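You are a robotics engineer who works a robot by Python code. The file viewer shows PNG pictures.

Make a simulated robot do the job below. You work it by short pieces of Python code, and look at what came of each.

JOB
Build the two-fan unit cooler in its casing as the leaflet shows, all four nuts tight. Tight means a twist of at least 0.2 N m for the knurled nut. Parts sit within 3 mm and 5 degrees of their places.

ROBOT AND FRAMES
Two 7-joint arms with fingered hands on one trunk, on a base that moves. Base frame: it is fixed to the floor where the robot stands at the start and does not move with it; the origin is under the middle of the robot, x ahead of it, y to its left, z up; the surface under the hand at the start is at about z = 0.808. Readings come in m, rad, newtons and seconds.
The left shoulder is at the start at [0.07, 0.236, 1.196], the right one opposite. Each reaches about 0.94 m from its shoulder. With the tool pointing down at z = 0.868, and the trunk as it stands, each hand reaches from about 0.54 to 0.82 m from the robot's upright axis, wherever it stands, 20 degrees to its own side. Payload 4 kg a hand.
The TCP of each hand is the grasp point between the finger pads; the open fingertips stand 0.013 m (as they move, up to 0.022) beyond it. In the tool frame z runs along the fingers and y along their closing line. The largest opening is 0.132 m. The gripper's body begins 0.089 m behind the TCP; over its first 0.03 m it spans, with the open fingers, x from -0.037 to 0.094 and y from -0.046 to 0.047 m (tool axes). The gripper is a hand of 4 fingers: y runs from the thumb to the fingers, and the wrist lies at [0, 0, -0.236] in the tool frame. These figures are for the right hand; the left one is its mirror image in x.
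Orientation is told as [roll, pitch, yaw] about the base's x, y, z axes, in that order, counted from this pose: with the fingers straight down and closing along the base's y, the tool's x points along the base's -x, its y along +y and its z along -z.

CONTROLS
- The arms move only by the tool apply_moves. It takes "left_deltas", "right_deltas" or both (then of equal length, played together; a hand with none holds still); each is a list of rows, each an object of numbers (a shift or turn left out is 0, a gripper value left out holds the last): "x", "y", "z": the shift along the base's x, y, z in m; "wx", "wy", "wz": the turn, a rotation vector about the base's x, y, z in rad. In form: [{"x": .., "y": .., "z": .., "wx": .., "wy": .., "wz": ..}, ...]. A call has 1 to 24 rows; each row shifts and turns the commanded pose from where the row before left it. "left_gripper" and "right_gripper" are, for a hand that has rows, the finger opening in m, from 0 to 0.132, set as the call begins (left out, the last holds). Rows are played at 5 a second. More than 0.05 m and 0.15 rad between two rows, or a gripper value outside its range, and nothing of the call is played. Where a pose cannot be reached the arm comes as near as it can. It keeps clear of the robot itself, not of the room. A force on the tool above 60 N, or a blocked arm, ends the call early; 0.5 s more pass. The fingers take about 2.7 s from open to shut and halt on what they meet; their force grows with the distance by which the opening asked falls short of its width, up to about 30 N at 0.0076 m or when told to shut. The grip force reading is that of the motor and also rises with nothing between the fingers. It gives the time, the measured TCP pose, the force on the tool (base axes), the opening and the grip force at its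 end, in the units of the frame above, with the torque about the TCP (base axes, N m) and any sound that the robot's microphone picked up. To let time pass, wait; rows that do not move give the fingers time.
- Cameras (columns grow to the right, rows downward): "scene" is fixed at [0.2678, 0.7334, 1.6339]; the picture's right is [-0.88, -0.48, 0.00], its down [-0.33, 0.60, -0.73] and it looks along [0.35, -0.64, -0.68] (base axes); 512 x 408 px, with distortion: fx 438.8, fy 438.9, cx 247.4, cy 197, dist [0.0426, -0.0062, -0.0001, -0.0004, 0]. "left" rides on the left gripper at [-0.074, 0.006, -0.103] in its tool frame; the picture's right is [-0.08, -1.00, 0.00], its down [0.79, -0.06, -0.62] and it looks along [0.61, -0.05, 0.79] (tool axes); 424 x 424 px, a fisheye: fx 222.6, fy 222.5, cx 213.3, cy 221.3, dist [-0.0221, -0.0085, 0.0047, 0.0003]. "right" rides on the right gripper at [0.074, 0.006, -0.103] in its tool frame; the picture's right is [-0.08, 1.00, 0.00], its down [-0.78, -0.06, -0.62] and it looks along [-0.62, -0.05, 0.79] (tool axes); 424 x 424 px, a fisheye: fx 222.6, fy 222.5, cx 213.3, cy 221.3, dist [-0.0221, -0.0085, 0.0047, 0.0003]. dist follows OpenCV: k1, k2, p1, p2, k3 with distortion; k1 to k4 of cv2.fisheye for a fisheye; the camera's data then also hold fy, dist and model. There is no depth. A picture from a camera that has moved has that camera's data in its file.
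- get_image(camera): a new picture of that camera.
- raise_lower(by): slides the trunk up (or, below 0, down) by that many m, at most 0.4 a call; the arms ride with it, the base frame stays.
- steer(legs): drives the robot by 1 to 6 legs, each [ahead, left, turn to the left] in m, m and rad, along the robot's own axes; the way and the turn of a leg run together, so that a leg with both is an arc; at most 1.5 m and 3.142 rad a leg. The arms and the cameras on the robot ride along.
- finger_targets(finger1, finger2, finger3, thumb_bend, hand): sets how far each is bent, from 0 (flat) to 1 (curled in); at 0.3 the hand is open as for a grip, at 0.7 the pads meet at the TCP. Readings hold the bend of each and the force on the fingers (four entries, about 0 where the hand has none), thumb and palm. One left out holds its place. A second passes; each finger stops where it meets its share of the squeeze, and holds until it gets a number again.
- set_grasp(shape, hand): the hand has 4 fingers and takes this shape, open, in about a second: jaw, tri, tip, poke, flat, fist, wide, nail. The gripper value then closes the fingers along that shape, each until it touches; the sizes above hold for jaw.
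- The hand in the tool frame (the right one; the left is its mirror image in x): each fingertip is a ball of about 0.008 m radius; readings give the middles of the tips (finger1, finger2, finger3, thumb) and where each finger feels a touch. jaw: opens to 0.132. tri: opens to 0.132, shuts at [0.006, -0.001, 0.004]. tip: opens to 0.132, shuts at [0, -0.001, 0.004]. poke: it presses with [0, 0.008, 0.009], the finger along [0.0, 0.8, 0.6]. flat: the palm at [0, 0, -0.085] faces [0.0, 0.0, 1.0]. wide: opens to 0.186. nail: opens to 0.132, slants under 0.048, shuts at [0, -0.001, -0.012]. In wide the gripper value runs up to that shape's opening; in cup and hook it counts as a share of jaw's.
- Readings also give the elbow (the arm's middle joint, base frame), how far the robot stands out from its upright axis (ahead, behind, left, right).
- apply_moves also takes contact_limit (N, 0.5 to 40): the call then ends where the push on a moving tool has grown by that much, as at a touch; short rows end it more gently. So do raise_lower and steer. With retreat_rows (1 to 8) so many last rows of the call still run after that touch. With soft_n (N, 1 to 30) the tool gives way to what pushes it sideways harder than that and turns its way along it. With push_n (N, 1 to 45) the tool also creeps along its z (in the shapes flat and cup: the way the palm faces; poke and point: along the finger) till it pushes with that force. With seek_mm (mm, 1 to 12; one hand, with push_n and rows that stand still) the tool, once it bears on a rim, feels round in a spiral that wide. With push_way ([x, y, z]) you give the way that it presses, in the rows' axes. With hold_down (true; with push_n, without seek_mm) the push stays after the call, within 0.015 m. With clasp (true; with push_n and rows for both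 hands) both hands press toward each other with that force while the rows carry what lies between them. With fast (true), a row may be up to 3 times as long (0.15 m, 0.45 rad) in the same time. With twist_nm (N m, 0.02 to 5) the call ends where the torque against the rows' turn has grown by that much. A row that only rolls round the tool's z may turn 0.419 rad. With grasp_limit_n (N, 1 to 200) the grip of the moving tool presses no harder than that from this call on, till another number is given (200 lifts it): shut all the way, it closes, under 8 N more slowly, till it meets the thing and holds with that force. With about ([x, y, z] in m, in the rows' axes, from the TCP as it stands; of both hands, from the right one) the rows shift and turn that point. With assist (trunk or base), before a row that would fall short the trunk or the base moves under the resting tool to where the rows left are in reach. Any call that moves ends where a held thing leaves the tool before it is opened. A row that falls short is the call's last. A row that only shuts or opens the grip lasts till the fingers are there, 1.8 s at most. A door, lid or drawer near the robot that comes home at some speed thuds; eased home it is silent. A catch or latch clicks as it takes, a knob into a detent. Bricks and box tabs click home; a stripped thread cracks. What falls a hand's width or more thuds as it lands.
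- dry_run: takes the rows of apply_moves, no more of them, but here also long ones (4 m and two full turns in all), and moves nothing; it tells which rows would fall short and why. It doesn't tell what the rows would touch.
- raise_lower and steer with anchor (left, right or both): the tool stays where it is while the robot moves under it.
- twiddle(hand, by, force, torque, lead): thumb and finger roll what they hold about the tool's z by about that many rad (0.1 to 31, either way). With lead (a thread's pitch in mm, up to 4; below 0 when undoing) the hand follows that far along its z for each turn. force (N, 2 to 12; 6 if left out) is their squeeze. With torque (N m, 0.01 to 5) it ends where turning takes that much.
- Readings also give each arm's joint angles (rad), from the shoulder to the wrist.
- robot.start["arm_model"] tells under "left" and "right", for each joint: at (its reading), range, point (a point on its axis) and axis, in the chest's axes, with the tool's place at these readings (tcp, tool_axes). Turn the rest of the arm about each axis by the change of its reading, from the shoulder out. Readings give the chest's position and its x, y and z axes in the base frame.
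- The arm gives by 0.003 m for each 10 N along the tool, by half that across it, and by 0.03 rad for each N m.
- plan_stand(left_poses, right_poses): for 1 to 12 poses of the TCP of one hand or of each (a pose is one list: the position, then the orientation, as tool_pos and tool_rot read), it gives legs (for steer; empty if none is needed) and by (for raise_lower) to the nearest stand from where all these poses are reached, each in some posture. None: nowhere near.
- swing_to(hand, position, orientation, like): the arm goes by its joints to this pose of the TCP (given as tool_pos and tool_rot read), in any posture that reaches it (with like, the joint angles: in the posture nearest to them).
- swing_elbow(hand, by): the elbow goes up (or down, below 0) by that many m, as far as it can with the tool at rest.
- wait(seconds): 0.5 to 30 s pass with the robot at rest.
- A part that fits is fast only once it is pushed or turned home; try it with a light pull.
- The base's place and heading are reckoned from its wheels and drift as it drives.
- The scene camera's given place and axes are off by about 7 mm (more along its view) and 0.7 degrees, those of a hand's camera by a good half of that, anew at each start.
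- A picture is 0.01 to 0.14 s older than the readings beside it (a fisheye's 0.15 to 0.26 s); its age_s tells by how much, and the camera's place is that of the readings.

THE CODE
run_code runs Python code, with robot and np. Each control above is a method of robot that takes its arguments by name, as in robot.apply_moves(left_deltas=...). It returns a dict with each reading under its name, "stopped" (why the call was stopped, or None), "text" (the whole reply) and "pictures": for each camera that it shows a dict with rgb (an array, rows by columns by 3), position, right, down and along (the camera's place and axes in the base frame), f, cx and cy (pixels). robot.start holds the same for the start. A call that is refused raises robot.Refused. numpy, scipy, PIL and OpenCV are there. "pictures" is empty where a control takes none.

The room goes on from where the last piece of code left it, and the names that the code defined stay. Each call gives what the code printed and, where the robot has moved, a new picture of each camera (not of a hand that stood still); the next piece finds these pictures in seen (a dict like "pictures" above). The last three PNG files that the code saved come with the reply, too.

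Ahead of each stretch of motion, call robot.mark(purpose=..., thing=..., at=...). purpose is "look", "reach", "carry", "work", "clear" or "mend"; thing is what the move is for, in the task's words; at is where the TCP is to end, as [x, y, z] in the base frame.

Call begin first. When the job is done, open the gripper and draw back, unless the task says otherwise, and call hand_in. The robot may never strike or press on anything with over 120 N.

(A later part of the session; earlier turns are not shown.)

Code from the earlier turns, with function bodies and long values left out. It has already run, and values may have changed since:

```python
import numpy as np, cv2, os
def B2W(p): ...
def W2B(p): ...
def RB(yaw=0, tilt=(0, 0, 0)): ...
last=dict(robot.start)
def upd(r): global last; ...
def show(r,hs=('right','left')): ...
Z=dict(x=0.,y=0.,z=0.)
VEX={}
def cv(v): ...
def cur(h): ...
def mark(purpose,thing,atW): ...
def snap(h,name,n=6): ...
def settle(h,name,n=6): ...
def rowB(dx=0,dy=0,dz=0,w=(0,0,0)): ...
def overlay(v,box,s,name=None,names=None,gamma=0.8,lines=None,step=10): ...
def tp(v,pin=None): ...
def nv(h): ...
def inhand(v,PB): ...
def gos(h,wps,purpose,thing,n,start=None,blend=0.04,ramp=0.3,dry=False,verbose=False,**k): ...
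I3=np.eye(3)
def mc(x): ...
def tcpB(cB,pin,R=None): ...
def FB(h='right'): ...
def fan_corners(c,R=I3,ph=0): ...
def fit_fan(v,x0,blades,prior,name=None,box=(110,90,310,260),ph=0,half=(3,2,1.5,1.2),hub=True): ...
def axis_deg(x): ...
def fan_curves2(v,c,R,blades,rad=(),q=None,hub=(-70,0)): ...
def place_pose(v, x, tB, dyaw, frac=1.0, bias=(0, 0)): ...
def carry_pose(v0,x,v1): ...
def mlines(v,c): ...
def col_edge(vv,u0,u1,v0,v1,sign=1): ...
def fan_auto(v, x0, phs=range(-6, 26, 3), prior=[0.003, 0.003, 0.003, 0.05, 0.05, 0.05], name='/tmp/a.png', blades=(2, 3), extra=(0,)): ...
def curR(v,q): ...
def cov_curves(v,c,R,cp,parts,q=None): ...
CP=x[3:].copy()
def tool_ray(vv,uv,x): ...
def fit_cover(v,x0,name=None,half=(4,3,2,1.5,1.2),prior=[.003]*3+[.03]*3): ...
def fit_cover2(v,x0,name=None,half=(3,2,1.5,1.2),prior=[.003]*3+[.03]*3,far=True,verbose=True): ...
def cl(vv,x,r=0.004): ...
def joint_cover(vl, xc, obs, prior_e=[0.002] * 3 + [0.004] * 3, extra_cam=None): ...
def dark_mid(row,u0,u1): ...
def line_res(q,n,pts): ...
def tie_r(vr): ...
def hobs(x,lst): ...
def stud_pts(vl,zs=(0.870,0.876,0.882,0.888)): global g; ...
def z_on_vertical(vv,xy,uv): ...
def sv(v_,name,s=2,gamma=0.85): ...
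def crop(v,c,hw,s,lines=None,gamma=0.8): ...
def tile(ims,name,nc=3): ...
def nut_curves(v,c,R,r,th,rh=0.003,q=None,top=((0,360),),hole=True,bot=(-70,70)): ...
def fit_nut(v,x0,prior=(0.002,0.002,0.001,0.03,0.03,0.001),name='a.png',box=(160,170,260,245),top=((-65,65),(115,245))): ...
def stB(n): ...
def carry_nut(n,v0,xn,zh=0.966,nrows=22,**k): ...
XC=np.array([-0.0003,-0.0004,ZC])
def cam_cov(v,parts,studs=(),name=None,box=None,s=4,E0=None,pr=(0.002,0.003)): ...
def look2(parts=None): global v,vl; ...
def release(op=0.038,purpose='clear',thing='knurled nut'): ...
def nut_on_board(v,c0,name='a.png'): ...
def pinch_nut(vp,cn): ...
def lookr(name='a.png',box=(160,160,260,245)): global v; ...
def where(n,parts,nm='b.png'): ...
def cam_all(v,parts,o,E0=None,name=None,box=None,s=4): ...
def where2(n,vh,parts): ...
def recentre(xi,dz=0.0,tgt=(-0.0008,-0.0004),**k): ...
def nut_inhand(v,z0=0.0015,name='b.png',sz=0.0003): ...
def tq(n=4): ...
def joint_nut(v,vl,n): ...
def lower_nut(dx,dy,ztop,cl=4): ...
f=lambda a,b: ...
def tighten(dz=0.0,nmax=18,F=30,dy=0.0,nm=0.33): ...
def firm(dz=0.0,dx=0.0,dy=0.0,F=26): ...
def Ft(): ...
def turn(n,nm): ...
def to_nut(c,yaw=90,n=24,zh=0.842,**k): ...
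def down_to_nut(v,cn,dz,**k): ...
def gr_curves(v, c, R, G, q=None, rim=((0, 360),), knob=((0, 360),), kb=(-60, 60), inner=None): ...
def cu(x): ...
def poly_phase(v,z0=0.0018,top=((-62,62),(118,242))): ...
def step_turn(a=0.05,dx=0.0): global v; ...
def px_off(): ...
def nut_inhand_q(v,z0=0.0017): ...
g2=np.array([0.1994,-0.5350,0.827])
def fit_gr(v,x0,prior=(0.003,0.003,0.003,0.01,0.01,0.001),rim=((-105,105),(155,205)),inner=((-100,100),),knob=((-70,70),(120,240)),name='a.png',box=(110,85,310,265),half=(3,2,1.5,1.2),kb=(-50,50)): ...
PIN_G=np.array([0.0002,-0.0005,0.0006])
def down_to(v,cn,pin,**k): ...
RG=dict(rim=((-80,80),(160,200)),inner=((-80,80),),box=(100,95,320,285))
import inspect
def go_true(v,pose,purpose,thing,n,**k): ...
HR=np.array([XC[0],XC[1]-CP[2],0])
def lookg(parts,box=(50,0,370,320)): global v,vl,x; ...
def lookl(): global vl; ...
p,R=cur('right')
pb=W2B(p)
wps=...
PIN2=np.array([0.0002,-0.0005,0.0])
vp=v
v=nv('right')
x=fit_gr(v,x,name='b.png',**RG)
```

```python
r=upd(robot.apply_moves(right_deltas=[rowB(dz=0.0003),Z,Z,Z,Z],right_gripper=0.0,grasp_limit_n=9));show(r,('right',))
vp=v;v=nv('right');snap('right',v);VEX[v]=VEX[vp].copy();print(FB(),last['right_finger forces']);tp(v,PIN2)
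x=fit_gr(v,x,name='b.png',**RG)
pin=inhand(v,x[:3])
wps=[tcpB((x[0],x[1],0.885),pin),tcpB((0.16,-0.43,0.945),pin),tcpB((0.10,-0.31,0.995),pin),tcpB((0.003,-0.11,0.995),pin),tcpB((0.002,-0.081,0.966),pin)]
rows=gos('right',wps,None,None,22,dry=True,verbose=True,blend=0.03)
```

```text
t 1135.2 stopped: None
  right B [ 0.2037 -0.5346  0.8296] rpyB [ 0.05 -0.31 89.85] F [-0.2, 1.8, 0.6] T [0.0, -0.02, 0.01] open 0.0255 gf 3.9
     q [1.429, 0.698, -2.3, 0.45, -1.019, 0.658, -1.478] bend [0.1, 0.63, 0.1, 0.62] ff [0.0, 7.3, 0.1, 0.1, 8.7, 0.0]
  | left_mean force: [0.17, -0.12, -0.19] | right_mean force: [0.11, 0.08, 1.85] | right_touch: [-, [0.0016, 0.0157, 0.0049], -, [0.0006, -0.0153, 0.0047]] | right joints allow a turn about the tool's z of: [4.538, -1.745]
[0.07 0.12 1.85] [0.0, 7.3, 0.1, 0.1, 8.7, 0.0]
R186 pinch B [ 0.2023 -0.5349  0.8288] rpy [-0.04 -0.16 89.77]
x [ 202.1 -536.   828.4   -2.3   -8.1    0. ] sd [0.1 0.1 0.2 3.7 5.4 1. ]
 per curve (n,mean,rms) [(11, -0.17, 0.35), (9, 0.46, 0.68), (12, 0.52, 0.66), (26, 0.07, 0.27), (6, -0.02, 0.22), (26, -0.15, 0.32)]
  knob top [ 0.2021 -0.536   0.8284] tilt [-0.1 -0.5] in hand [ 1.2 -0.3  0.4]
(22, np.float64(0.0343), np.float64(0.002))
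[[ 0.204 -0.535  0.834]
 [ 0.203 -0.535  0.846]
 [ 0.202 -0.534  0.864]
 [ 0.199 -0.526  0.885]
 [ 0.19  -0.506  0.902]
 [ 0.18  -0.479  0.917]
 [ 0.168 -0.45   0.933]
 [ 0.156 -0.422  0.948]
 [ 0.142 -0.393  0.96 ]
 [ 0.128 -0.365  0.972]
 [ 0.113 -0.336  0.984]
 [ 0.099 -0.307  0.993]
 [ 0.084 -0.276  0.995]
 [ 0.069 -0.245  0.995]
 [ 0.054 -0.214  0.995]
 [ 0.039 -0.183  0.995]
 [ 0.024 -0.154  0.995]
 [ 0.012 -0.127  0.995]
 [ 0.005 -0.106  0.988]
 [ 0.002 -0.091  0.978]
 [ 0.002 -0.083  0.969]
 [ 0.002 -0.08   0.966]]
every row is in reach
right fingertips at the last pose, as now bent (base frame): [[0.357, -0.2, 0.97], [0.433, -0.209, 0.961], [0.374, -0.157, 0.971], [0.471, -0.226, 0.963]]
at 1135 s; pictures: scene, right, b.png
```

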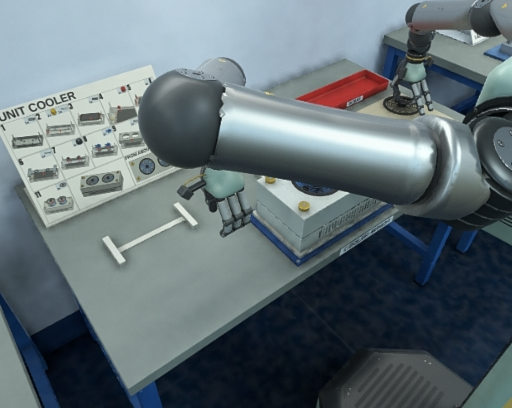

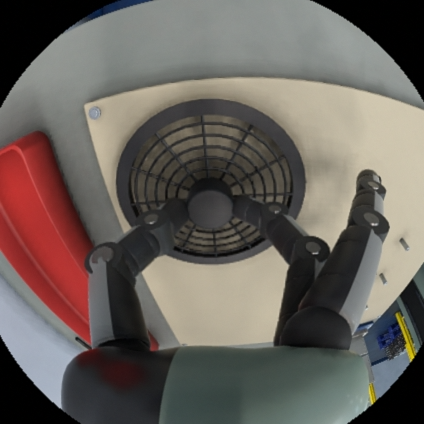

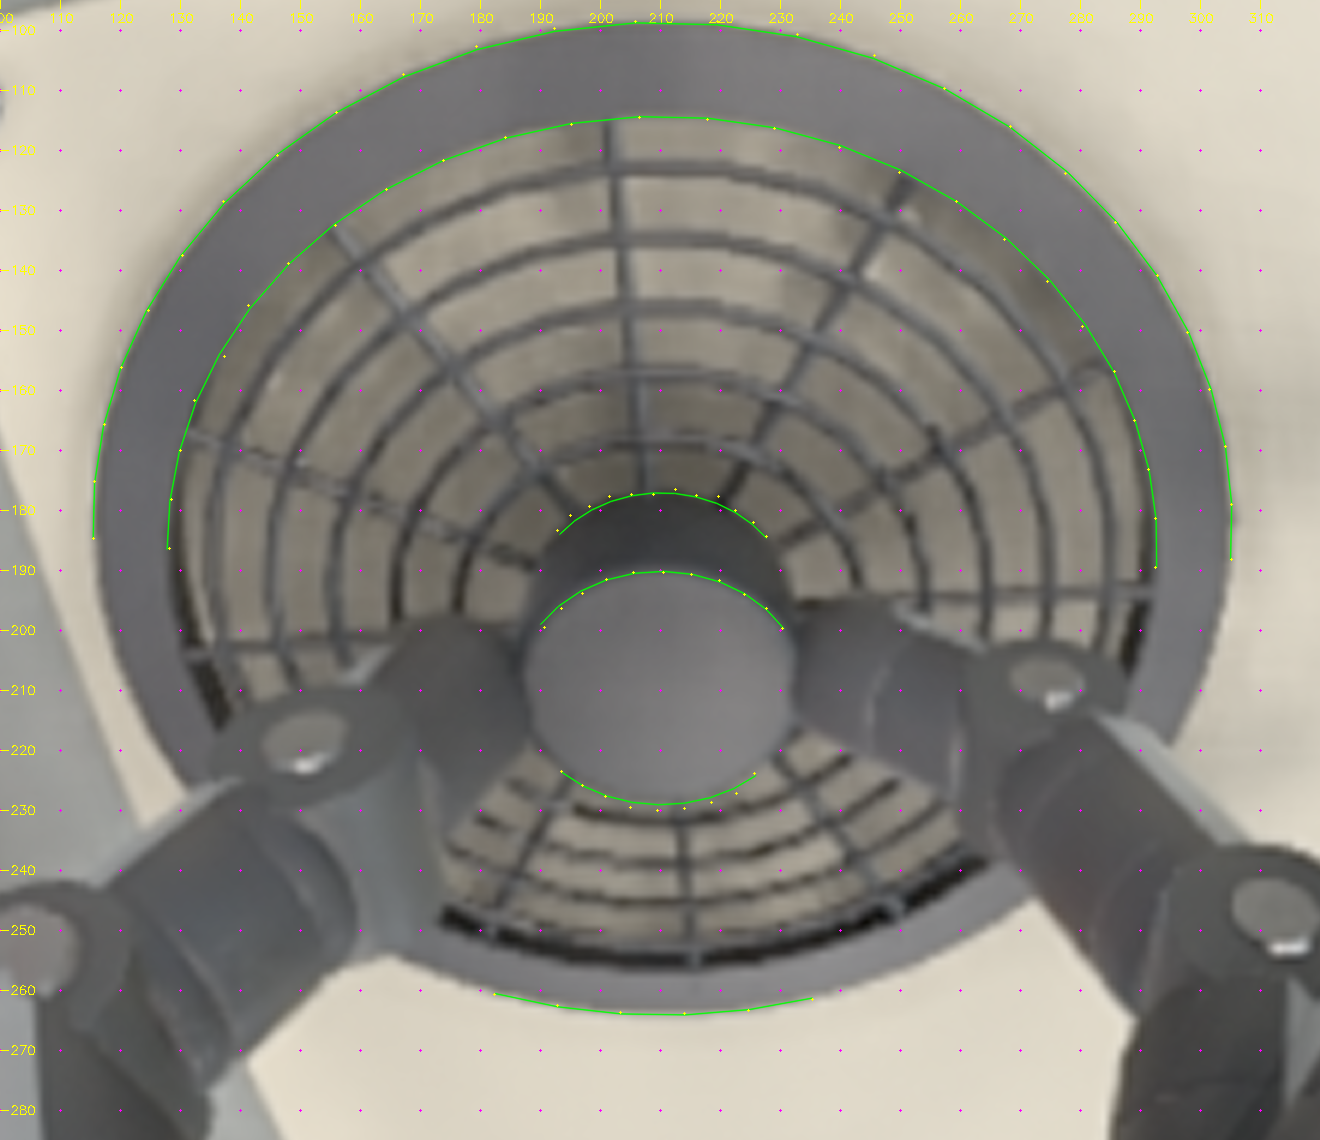

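```python
vg0=v;xg0=x.copy()
r=gos('right',wps,'carry','second grille',22,blend=0.03)
v=nv('right');settle('right',v);VEX[v]=VEX['R180'].copy();print(v,FB(),last['right_finger forces'],last['right_opening']);tp(v,pin)
sv(v,'c.png')
partsR=[('side',1,-0.185,-0.05),('side',-1,-0.195,-0.09),('end',-1,-0.04,0.04),('side',1,0.08,0.16)]
q=cv(v);overlay(v,cov_curves(v,XC,I3,CP,partsR),name='a.png') if False else None
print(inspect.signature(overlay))
```

```text
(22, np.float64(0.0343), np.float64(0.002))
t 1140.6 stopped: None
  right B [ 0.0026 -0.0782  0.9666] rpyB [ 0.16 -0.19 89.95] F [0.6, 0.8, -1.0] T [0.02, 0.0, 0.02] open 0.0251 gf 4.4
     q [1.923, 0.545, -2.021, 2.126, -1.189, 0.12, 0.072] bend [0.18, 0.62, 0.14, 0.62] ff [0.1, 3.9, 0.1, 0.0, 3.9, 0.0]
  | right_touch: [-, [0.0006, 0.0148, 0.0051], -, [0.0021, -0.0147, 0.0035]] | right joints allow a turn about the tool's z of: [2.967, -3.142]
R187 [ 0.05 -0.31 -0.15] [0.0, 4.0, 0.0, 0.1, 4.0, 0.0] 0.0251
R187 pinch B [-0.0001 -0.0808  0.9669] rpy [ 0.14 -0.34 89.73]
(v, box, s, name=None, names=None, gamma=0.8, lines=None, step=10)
at 1141 s; pictures: scene, right, c.png
```

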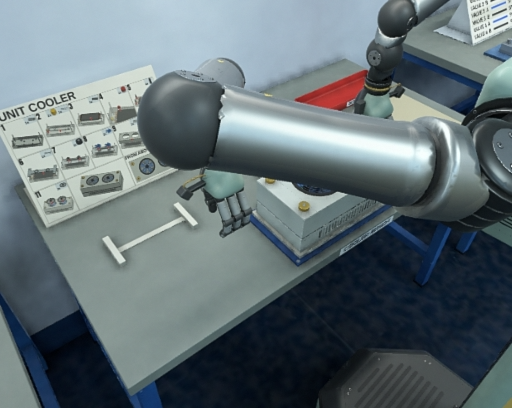

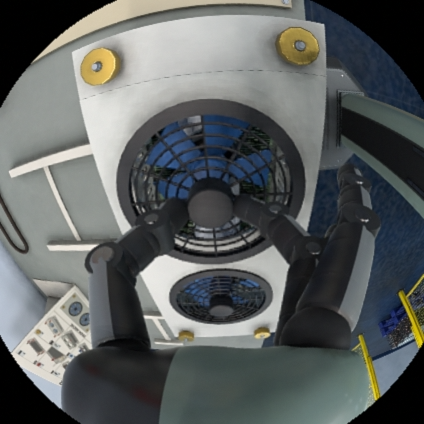

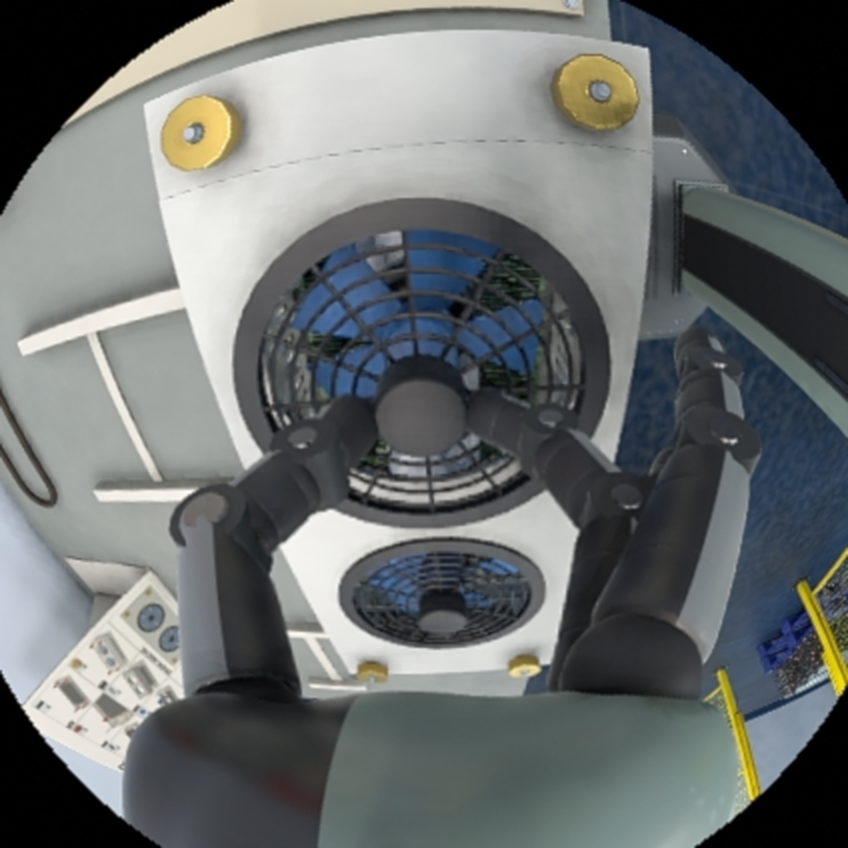

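```python
partsR=[('side',1,-0.195,-0.05),('side',-1,-0.195,-0.05),('end',-1,-0.075,0.075),('side',1,0.07,0.16),('end',1,-0.035,0.035)]
cam_cov(v,partsR,name='a.png',box=(50,0,350,350),s=4);print(VEX[v]);tp(v,pin)
x=fit_gr(v,carry_pose(vg0,xg0,v),name='b.png',**RG)
```

```text
x [-5.8  0.   0.9 -1.8 -0.4 -2.7] sd [0.6 0.4 0.2 1.7 2.9 1.2]
 per curve (n,mean,rms) [(12, -0.04, 0.23), (12, -0.04, 0.26), (12, -0.02, 0.21), (12, 0.17, 0.33), (12, 0.08, 0.15)]
[-0.0058  0.      0.0009 -0.0018 -0.0004 -0.0027]
R187 pinch B [-0.002 -0.082  0.967] rpy [ 0.1  -0.11 89.8 ]
x [ -2.1 -81.9 966.4  -0.9  -6.9   0.5] sd [0.1 0.1 0.2 3.7 5.6 1. ]
 per curve (n,mean,rms) [(11, -0.23, 0.35), (9, 0.0, 0.45), (12, 0.25, 0.38), (26, 0.08, 0.26), (6, 0.14, 0.2), (21, -0.18, 0.39)]
  knob top [-0.0021 -0.0819  0.9664] tilt [-0.1 -0.4] in hand [ 1.2 -0.3  1. ]
at 1141 s; pictures: a.png, b.png
```

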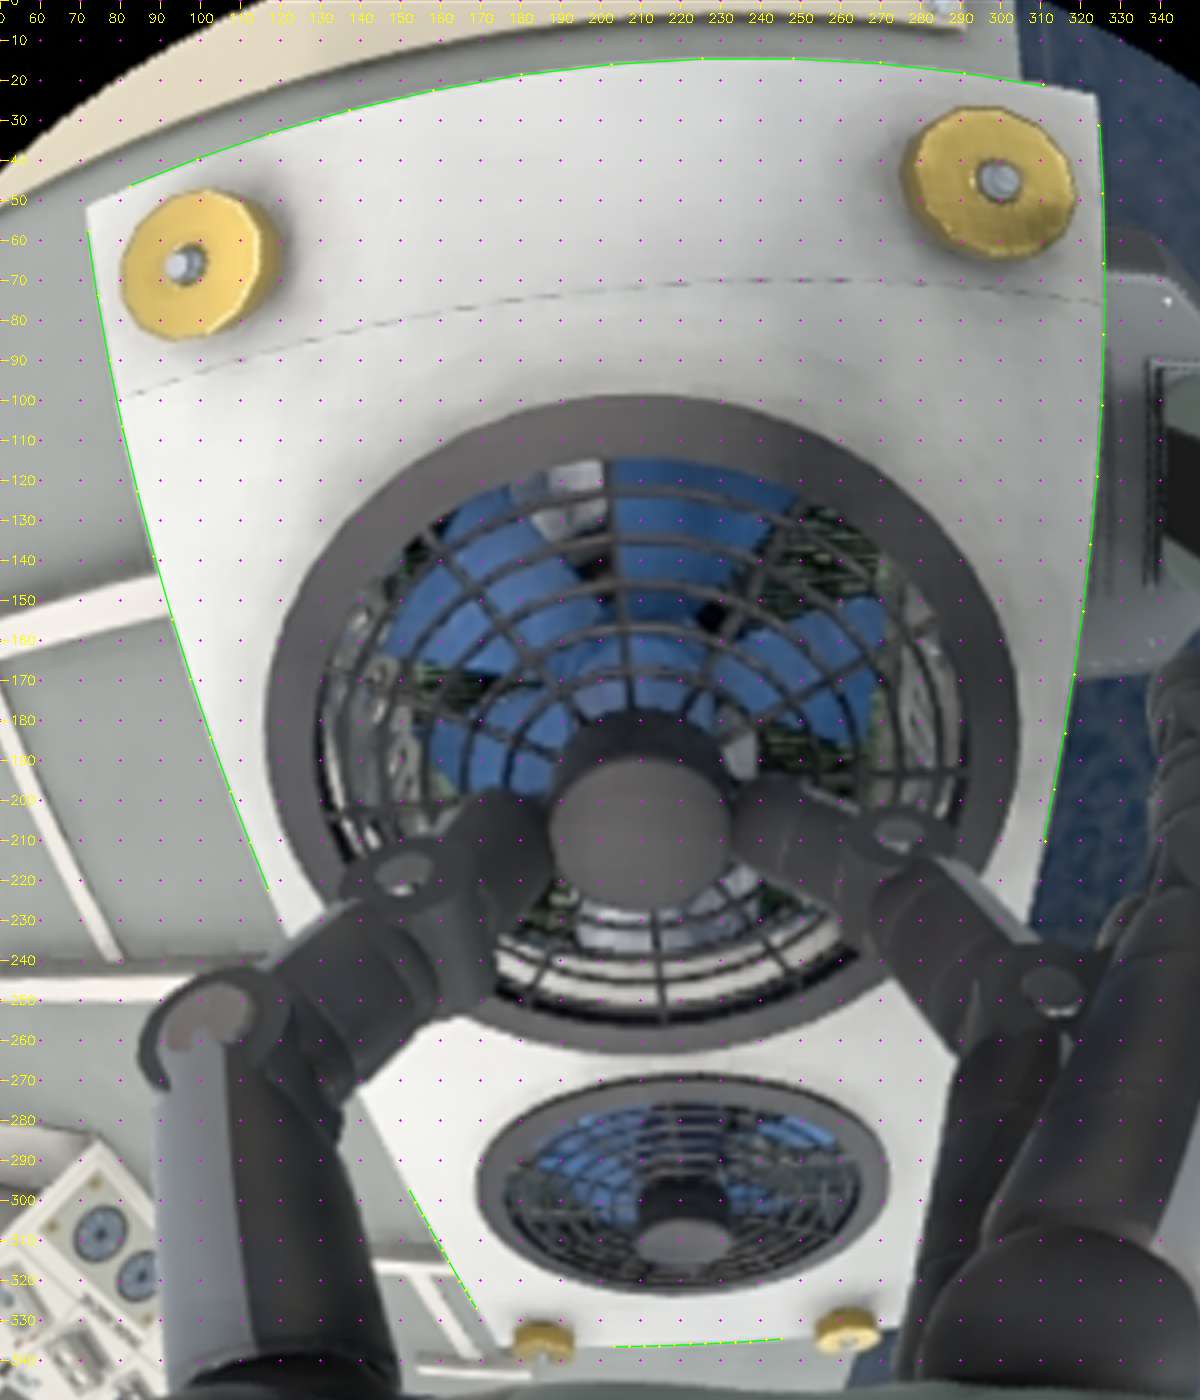

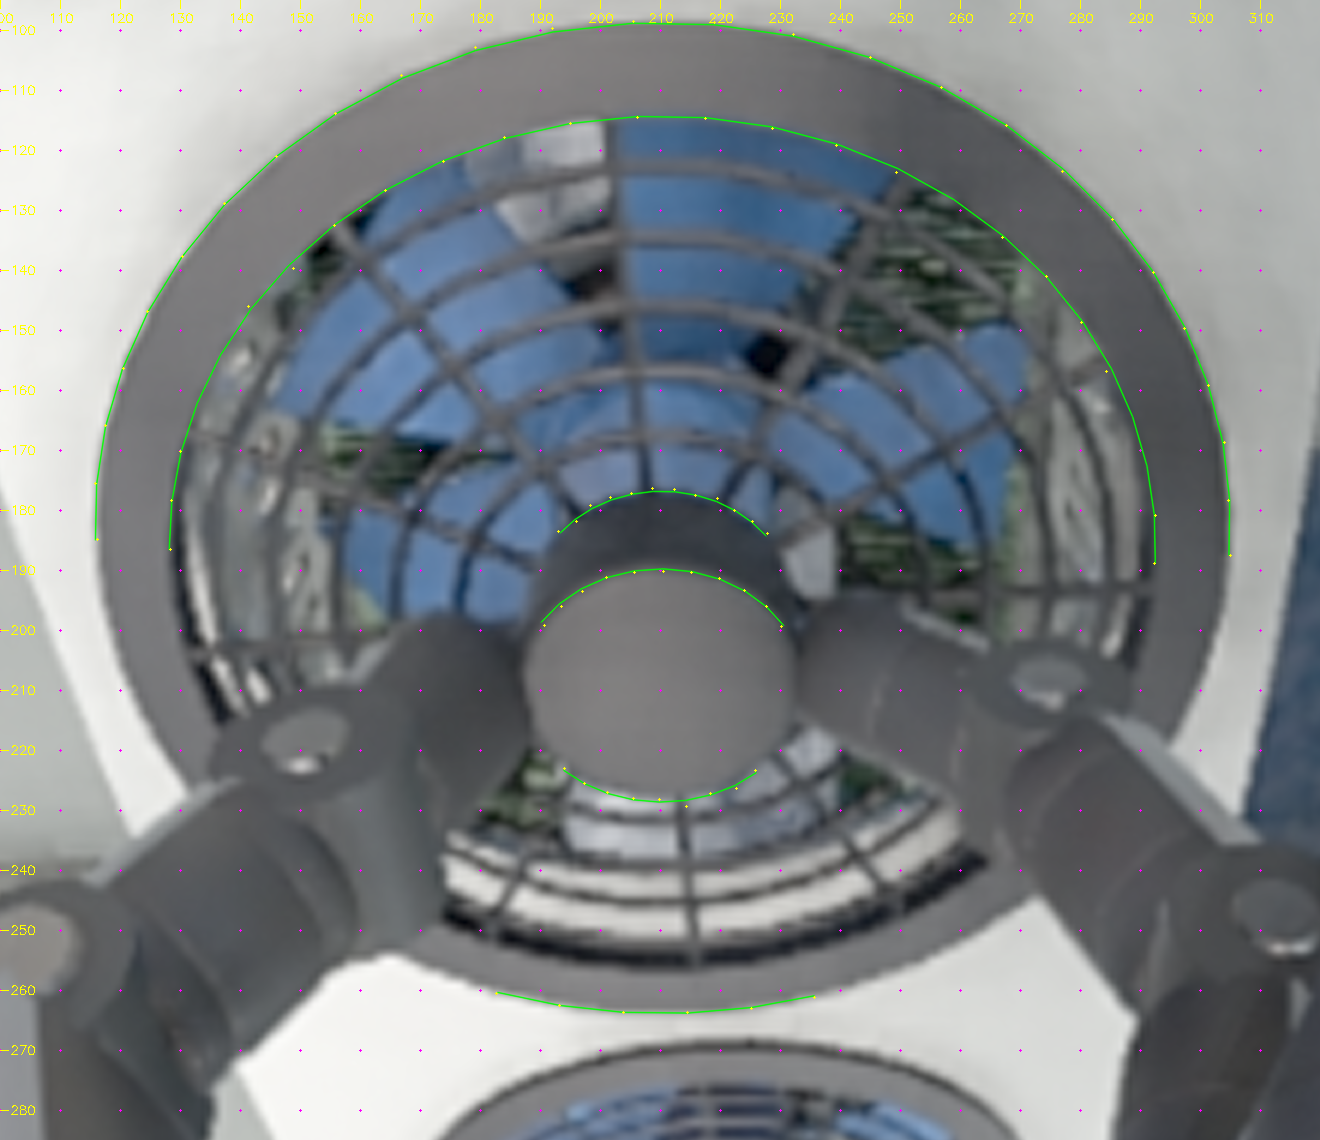

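```python
pose=place_pose(v,x,HR+[-0.0003,-0.0002,0.9545],0,frac=0.0)
r=go_true(v,pose,'carry','second grille',4,contact_limit=3)
partsR=[('side',1,-0.185,-0.06),('side',-1,-0.19,-0.10),('end',-1,-0.07,0.07),('side',1,0.09,0.16),('end',1,-0.035,0.035)]
lookg(partsR,box=(40,0,360,350))
```

```text
(4, np.float64(0.0038), np.float64(0.0))
t 1142.3 stopped: None
  right B [ 0.0033 -0.078   0.9536] rpyB [ 0.14 -0.16 89.99] F [0.2, -0.7, -0.4] T [0.0, -0.04, 0.02] open 0.0251 gf 4.2
     q [1.908, 0.527, -2.051, 2.112, -1.159, 0.096, 0.068] bend [0.18, 0.62, 0.14, 0.62] ff [0.0, 4.0, 0.0, 0.1, 4.0, 0.1]
  | right_touch: [-, [0.0007, 0.0148, 0.006], -, [0.0007, -0.0146, 0.0037]] | right joints allow a turn about the tool's z of: [2.967, -3.142]
R188 [-0.27 -0.03  0.35] [-0.02, 0.02, 0.0] [0.0, 3.9, 0.0, 0.0, 4.1, 0.0] 0.0251
x [-5.3  1.5  0.9 -2.2 -0.7 -3.4] sd [0.5 0.3 0.2 1.4 2.6 1.2]
 per curve (n,mean,rms) [(12, -0.01, 0.21), (12, -0.03, 0.21), (12, 0.0, 0.2), (12, 0.09, 0.32), (12, 0.05, 0.22)]
R188 pinch B [-0.0017 -0.0803  0.9541] rpy [ 0.05 -0.08 89.81]
x [ -1.8 -80.2 953.4  -1.   -7.8   0.8] sd [0.1 0.1 0.2 3.7 5.6 1. ]
 per curve (n,mean,rms) [(11, -0.27, 0.36), (9, -0.12, 0.27), (12, 0.4, 0.65), (26, 0.11, 0.27), (6, 0.18, 0.23), (22, -0.22, 0.4)]
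  knob top [-0.0018 -0.0802  0.9534] tilt [-0.1 -0.4] in hand [ 1.2 -0.3  1.1]
at 1143 s; pictures: scene, right, a.png, b.png
```

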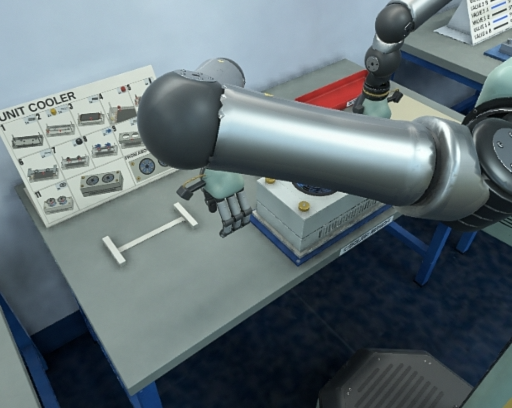

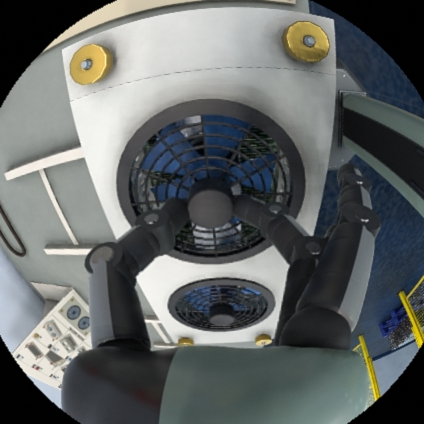

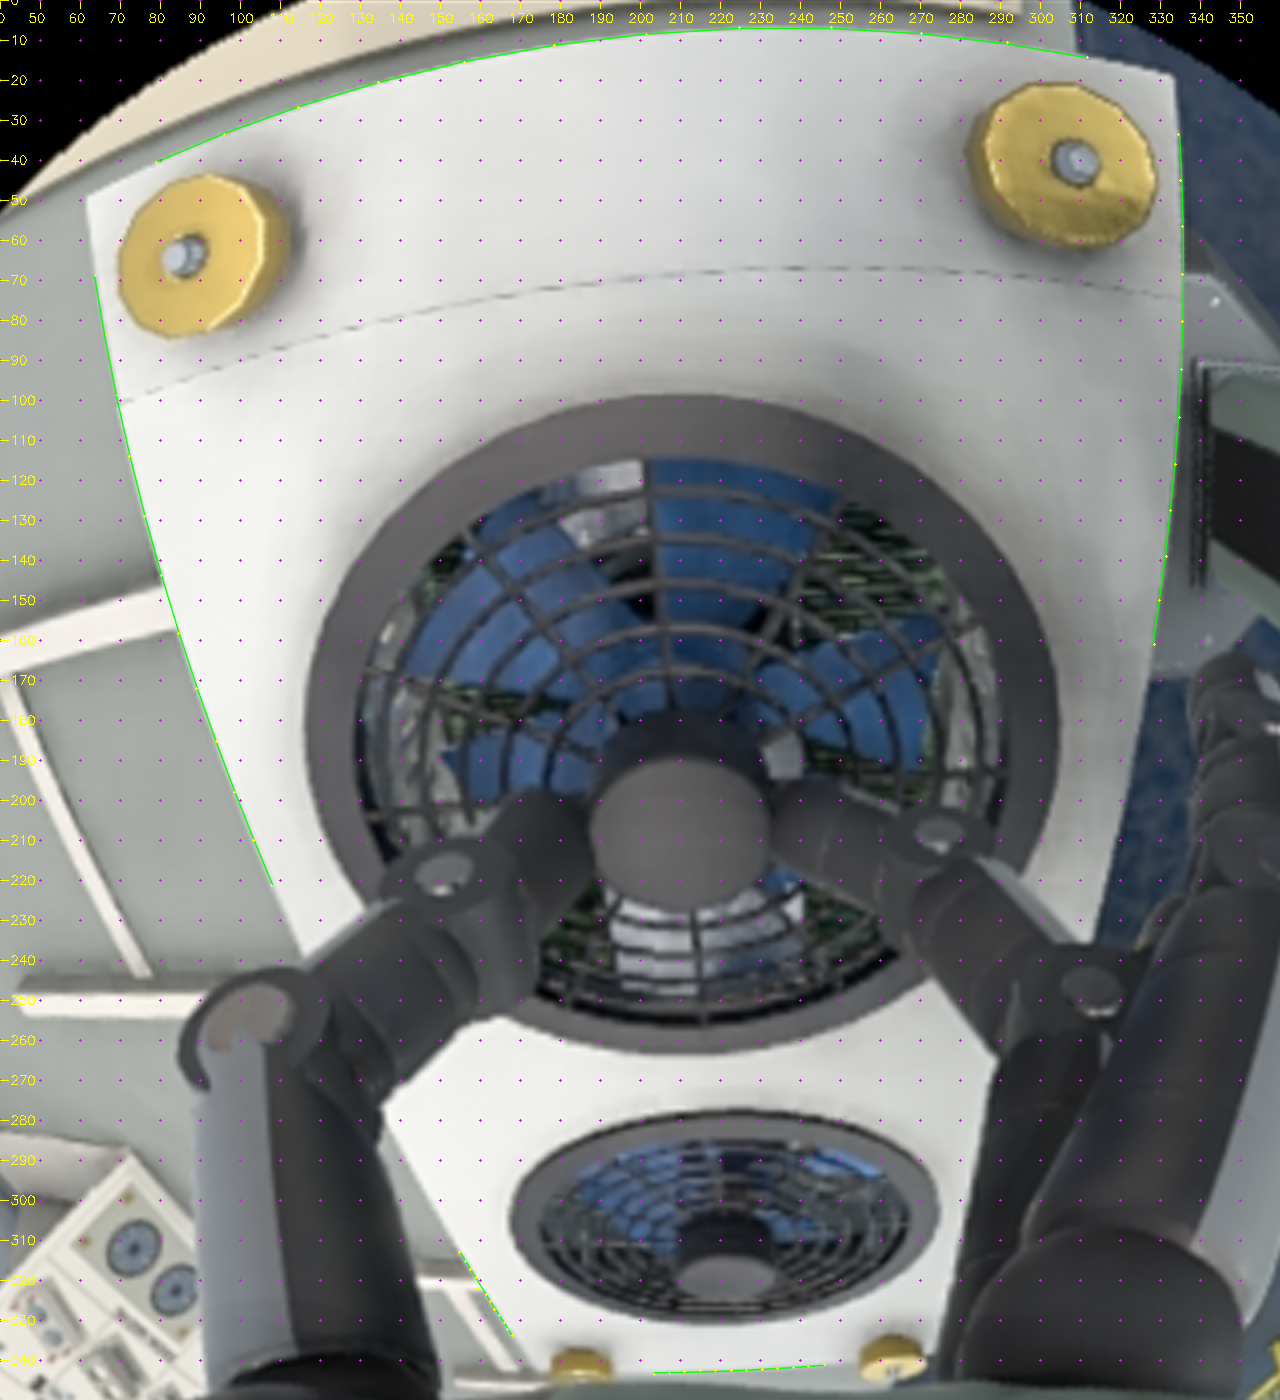

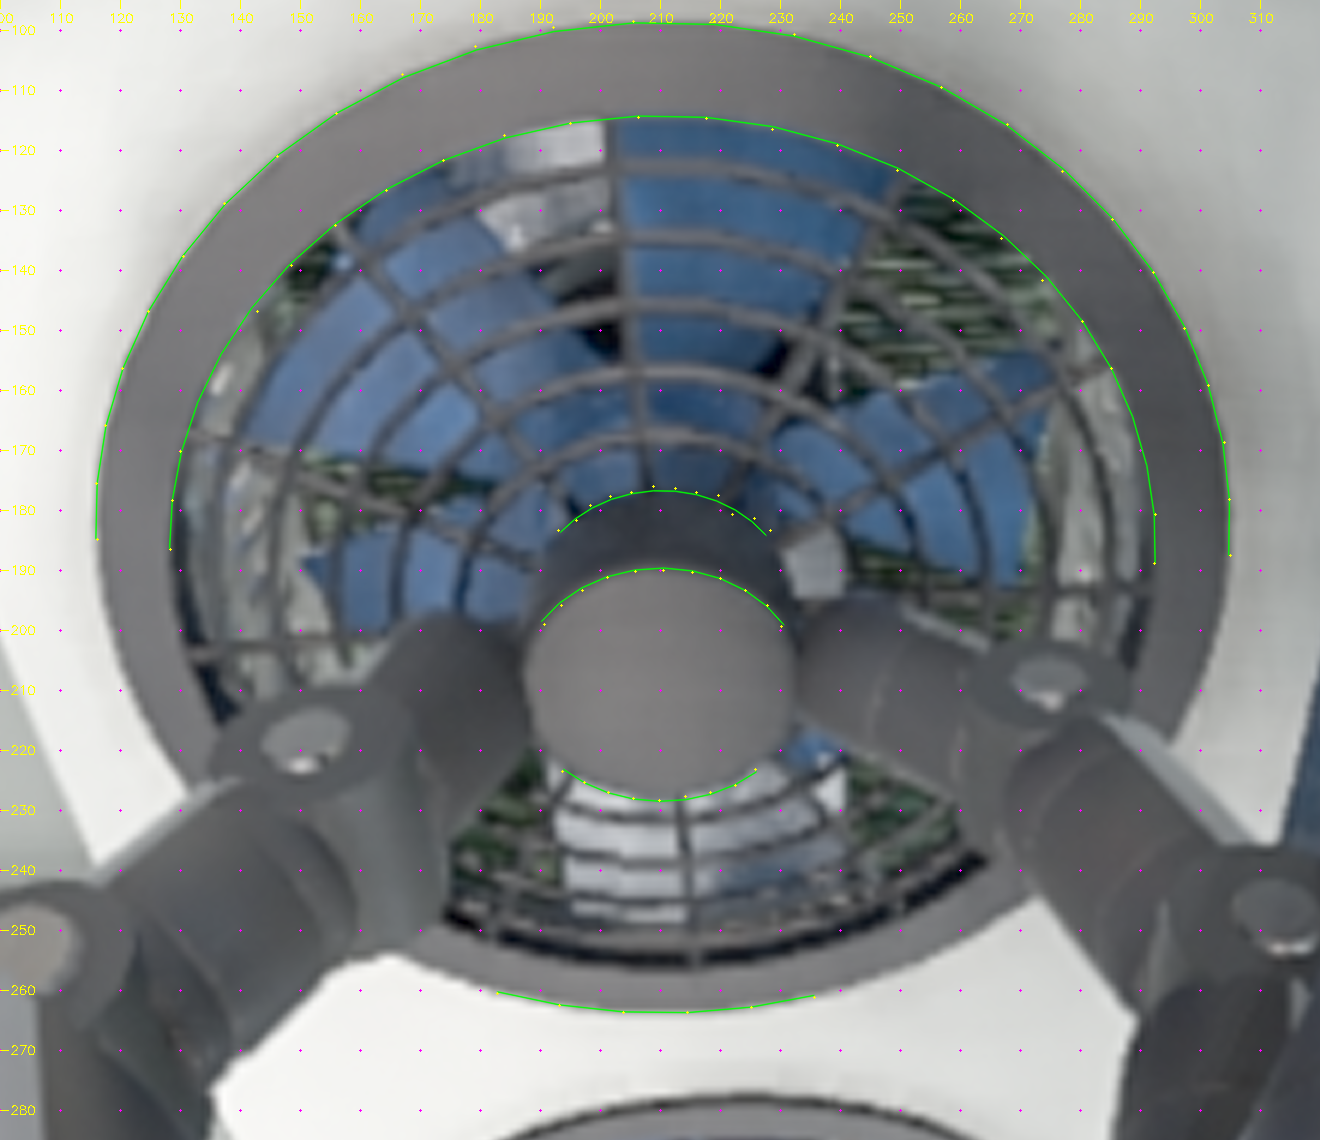

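```python
mark('carry','second grille',tcpB(HR+[0,0,0.946],pin)[0])
r=upd(robot.apply_moves(right_deltas=[rowB(dx=0.0012,dy=-0.0002,dz=-0.0015),rowB(dz=-0.0015)]+[rowB(dz=-0.002)]*5,contact_limit=3.5));show(r,('right',))
partsR=[('side',1,-0.18,-0.06),('side',-1,-0.185,-0.11),('end',-1,-0.06,0.06),('side',1,0.09,0.16),('end',1,-0.03,0.03)]
lookg(partsR,box=(40,0,360,350))
```

```text
t 1144.6 stopped: stopped in row 6 (right hand): the force on the tool changed by as much as was asked; the commanded pose now lies on the row's line, as far along as the tool got
  right B [ 0.0045 -0.0789  0.9469] rpyB [ 0.13 -0.12 89.9 ] F [-1.7, -0.6, -2.2] T [0.04, 0.03, -0.03] open 0.025 gf 6.8
     q [1.892, 0.525, -2.058, 2.1, -1.154, 0.084, 0.058] bend [0.24, 0.62, 0.17, 0.62] ff [0.0, 5.7, 0.1, 0.0, 4.8, 0.0]
  | right_touch: [-, [0.0008, 0.015, 0.0058], -, [0.0003, -0.0141, 0.0031]] | right joints allow a turn about the tool's z of: [2.967, -3.142] | heard: snap | stopped in row 6 (right hand): the force on the tool changed by as much as was asked; the commanded pose now lies on the row's line, as far along as the tool got
R189 [-0.1  -0.47 -1.45] [0.01, 0.02, 0.0] [0.0, 6.9, 0.0, 0.0, 6.6, 0.0] 0.0247
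x [-5.2  1.2  0.5 -1.3 -2.7 -0.4] sd [0.6 0.3 0.2 1.6 3.3 1.4]
 per curve (n,mean,rms) [(12, 0.01, 0.17), (12, -0.05, 0.26), (12, -0.02, 0.12), (12, 0.13, 0.35), (12, 0.22, 0.6)]
R189 pinch B [-0.0003 -0.0811  0.947 ] rpy [-0.05 -0.13 89.84]
x [ -1.  -81.2 946.2   0.9 -10.5   1.2] sd [0.1 0.1 0.2 3.7 5.6 1. ]
 per curve (n,mean,rms) [(11, -0.25, 0.38), (9, -0.11, 0.58), (10, 0.31, 0.47), (26, 0.18, 0.33), (6, 0.15, 0.23), (23, -0.26, 0.4)]
  knob top [-0.001  -0.0812  0.9462] tilt [ 0.1 -0.6] in hand [1.4 0.4 1.2]
at 1145 s; pictures: scene, right, a.png, b.png
```

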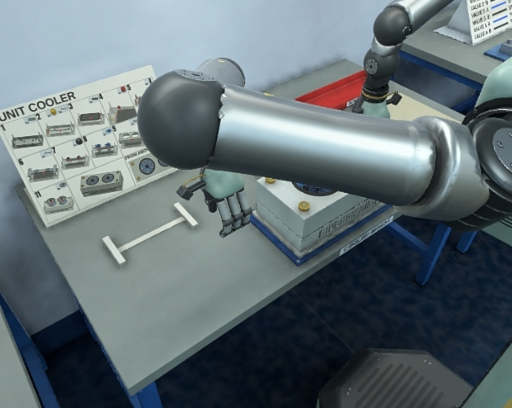

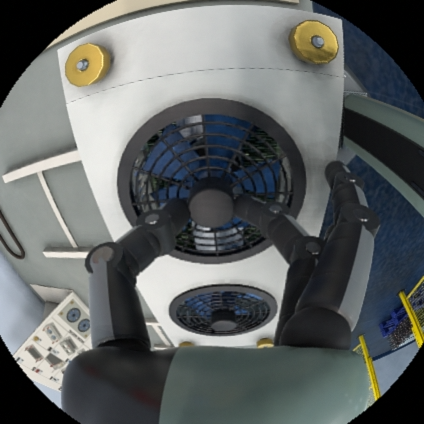

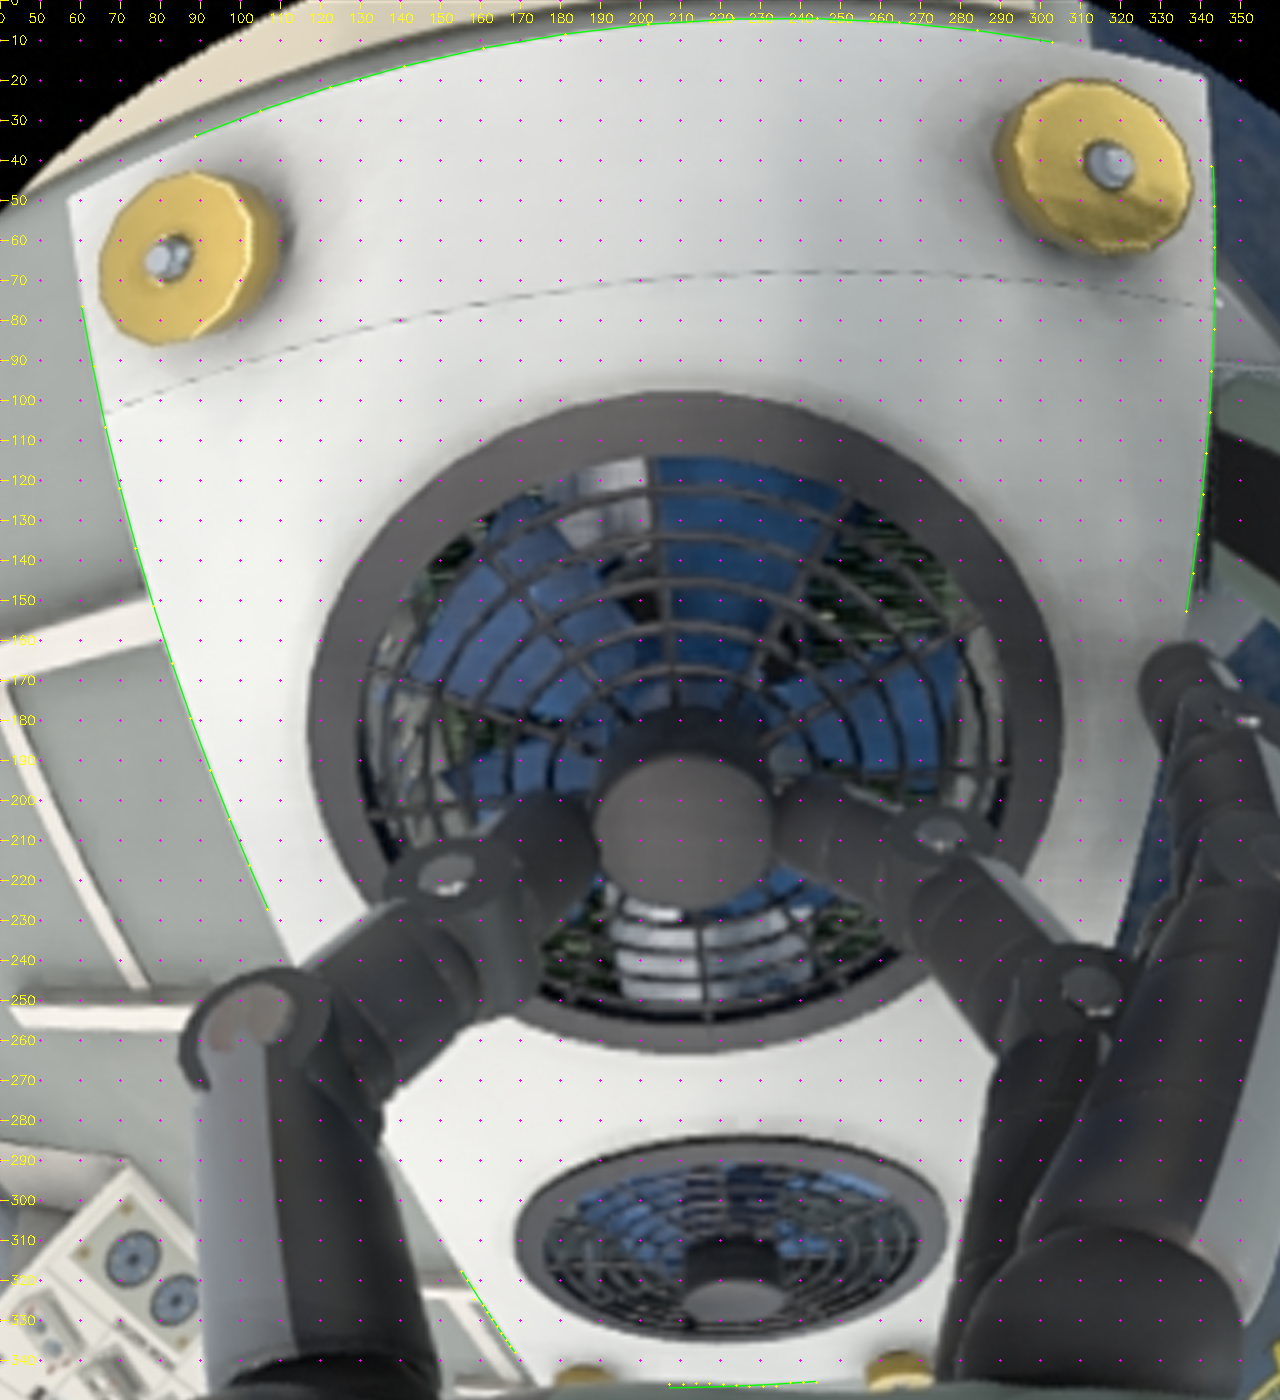

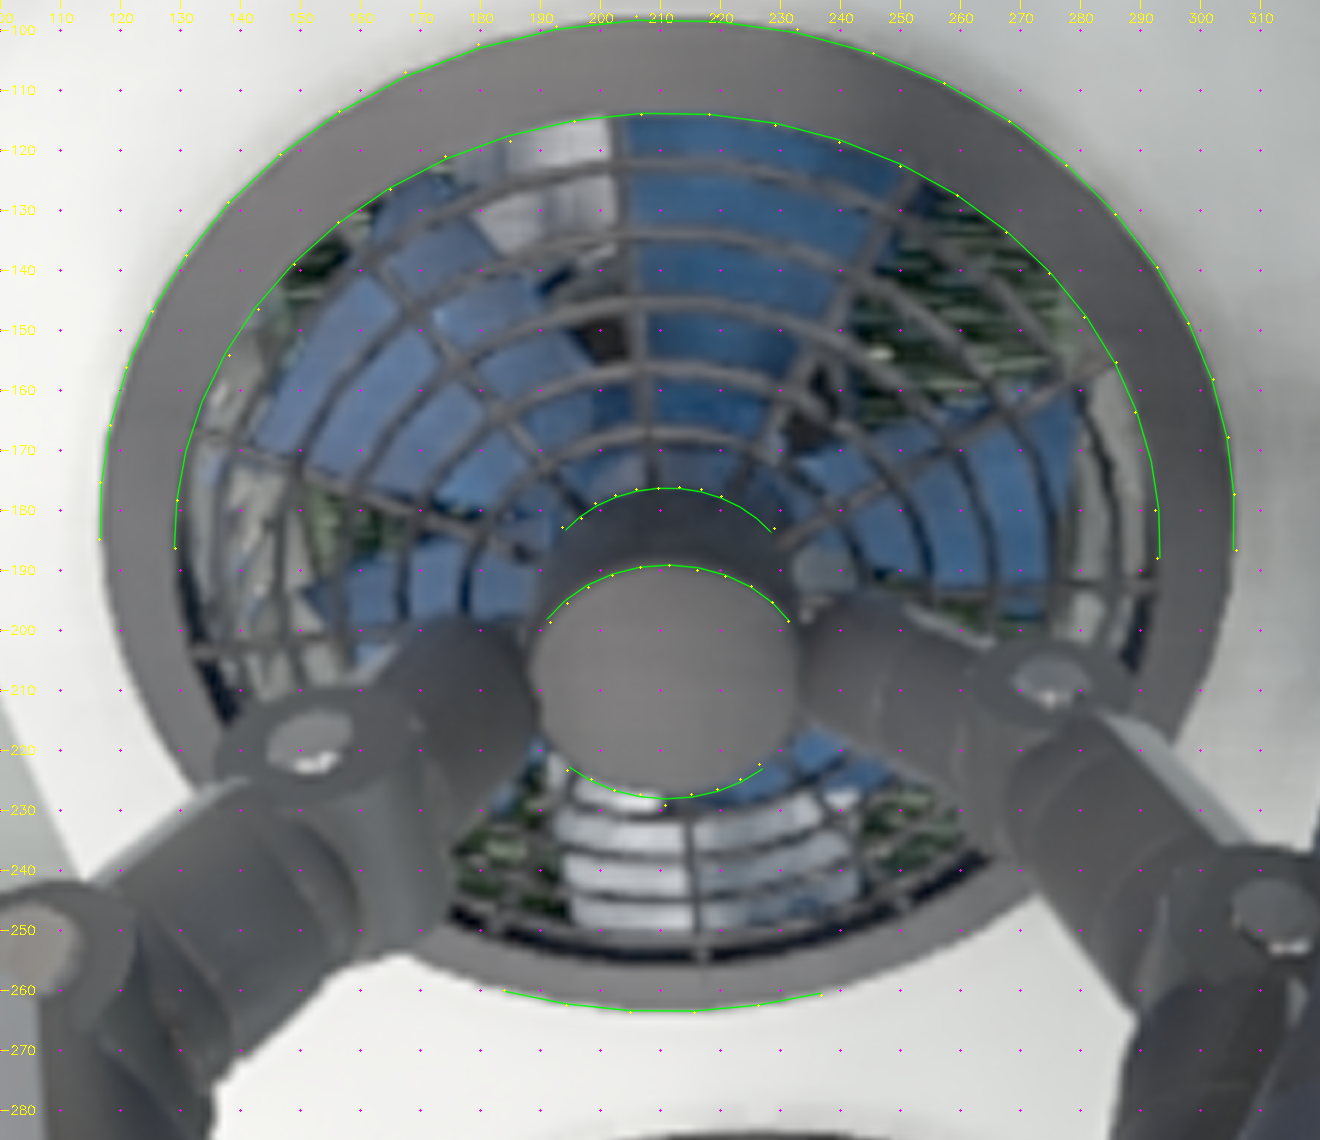

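```python
mark('work','second grille (light pull)',cur('right')[0]+[0,0,0.0012])
r=upd(robot.apply_moves(right_deltas=[rowB(dz=0.0006),rowB(dz=0.0006),Z,Z,Z]));show(r,('right',));print(FB())
vp,xp=v,x.copy();v=nv('right');snap('right',v);VEX[v]=VEX[vp].copy()
cam_cov(v,partsR[:4]);tp(v,pin);x=fit_gr(v,xp,name='b.png',**RG)
p,R=cur('right');pb=W2B(p);pl,Rl=cur('left');plb=W2B(pl)
wr=[(B2W(pb+[0,0,0.05]),RB(90)),(B2W([-0.02,-0.17,1.07]),RB(90))]
rows=gos('right',wr,None,None,10,dry=True,verbose=True,blend=0.025)
```

```text
t 1146.3 stopped: None
  right B [ 0.0036 -0.0782  0.946 ] rpyB [ 0.1  -0.22 89.93] F [1.3, -0.9, -1.6] T [-0.01, 0.04, 0.01] open 0.0247 gf 4.2
     q [1.892, 0.527, -2.056, 2.105, -1.154, 0.08, 0.061] bend [0.17, 0.62, 0.12, 0.62] ff [0.0, 3.1, 0.0, 0.0, 4.6, 0.0]
  | left_mean force: [0.22, 0.38, 0.02] | right_mean force: [1.16, -0.19, -0.89] | right_touch: [-, [0.0018, 0.0143, 0.0059], -, [0.0015, -0.0153, 0.0042]] | right joints allow a turn about the tool's z of: [2.967, -3.142]
[ 1.14  0.3  -0.89]
x [-5.4  0.9  1.7 -4.  -2.4 -1.9] sd [0.5 0.4 0.2 2.6 2.8 1.8]
 per curve (n,mean,rms) [(12, -0.02, 0.2), (12, 0.01, 0.24), (12, -0.0, 0.17), (12, 0.06, 0.33)]
R190 pinch B [-0.0008 -0.0811  0.9471] rpy [-0.12 -0.07 89.82]
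x [ -0.9 -81.3 946.1  -0.3 -11.8   1.2] sd [0.1 0.1 0.2 3.8 5.7 1. ]
 per curve (n,mean,rms) [(11, -0.32, 0.41), (9, -0.4, 0.65), (11, 0.39, 0.55), (26, 0.15, 0.3), (6, 0.2, 0.24), (22, -0.26, 0.48)]
  knob top [-0.0009 -0.0813  0.9461] tilt [-0.  -0.7] in hand [ 1.4 -0.2  1.5]
(10, np.float64(0.0217), np.float64(0.002))
[[ 0.004 -0.078  0.952]
 [ 0.004 -0.078  0.967]
 [ 0.003 -0.081  0.987]
 [ 0.001 -0.09   1.004]
 [-0.003 -0.105  1.018]
 [-0.008 -0.122  1.031]
 [-0.012 -0.138  1.044]
 [-0.016 -0.154  1.057]
 [-0.019 -0.166  1.067]
 [-0.02  -0.17   1.07 ]]
every row is in reach
right fingertips at the last pose, as now bent (base frame): [[0.306, -0.276, 1.073], [0.375, -0.282, 1.067], [0.322, -0.233, 1.074], [0.415, -0.3, 1.068]]
at 1146 s; pictures: scene, b.png
```

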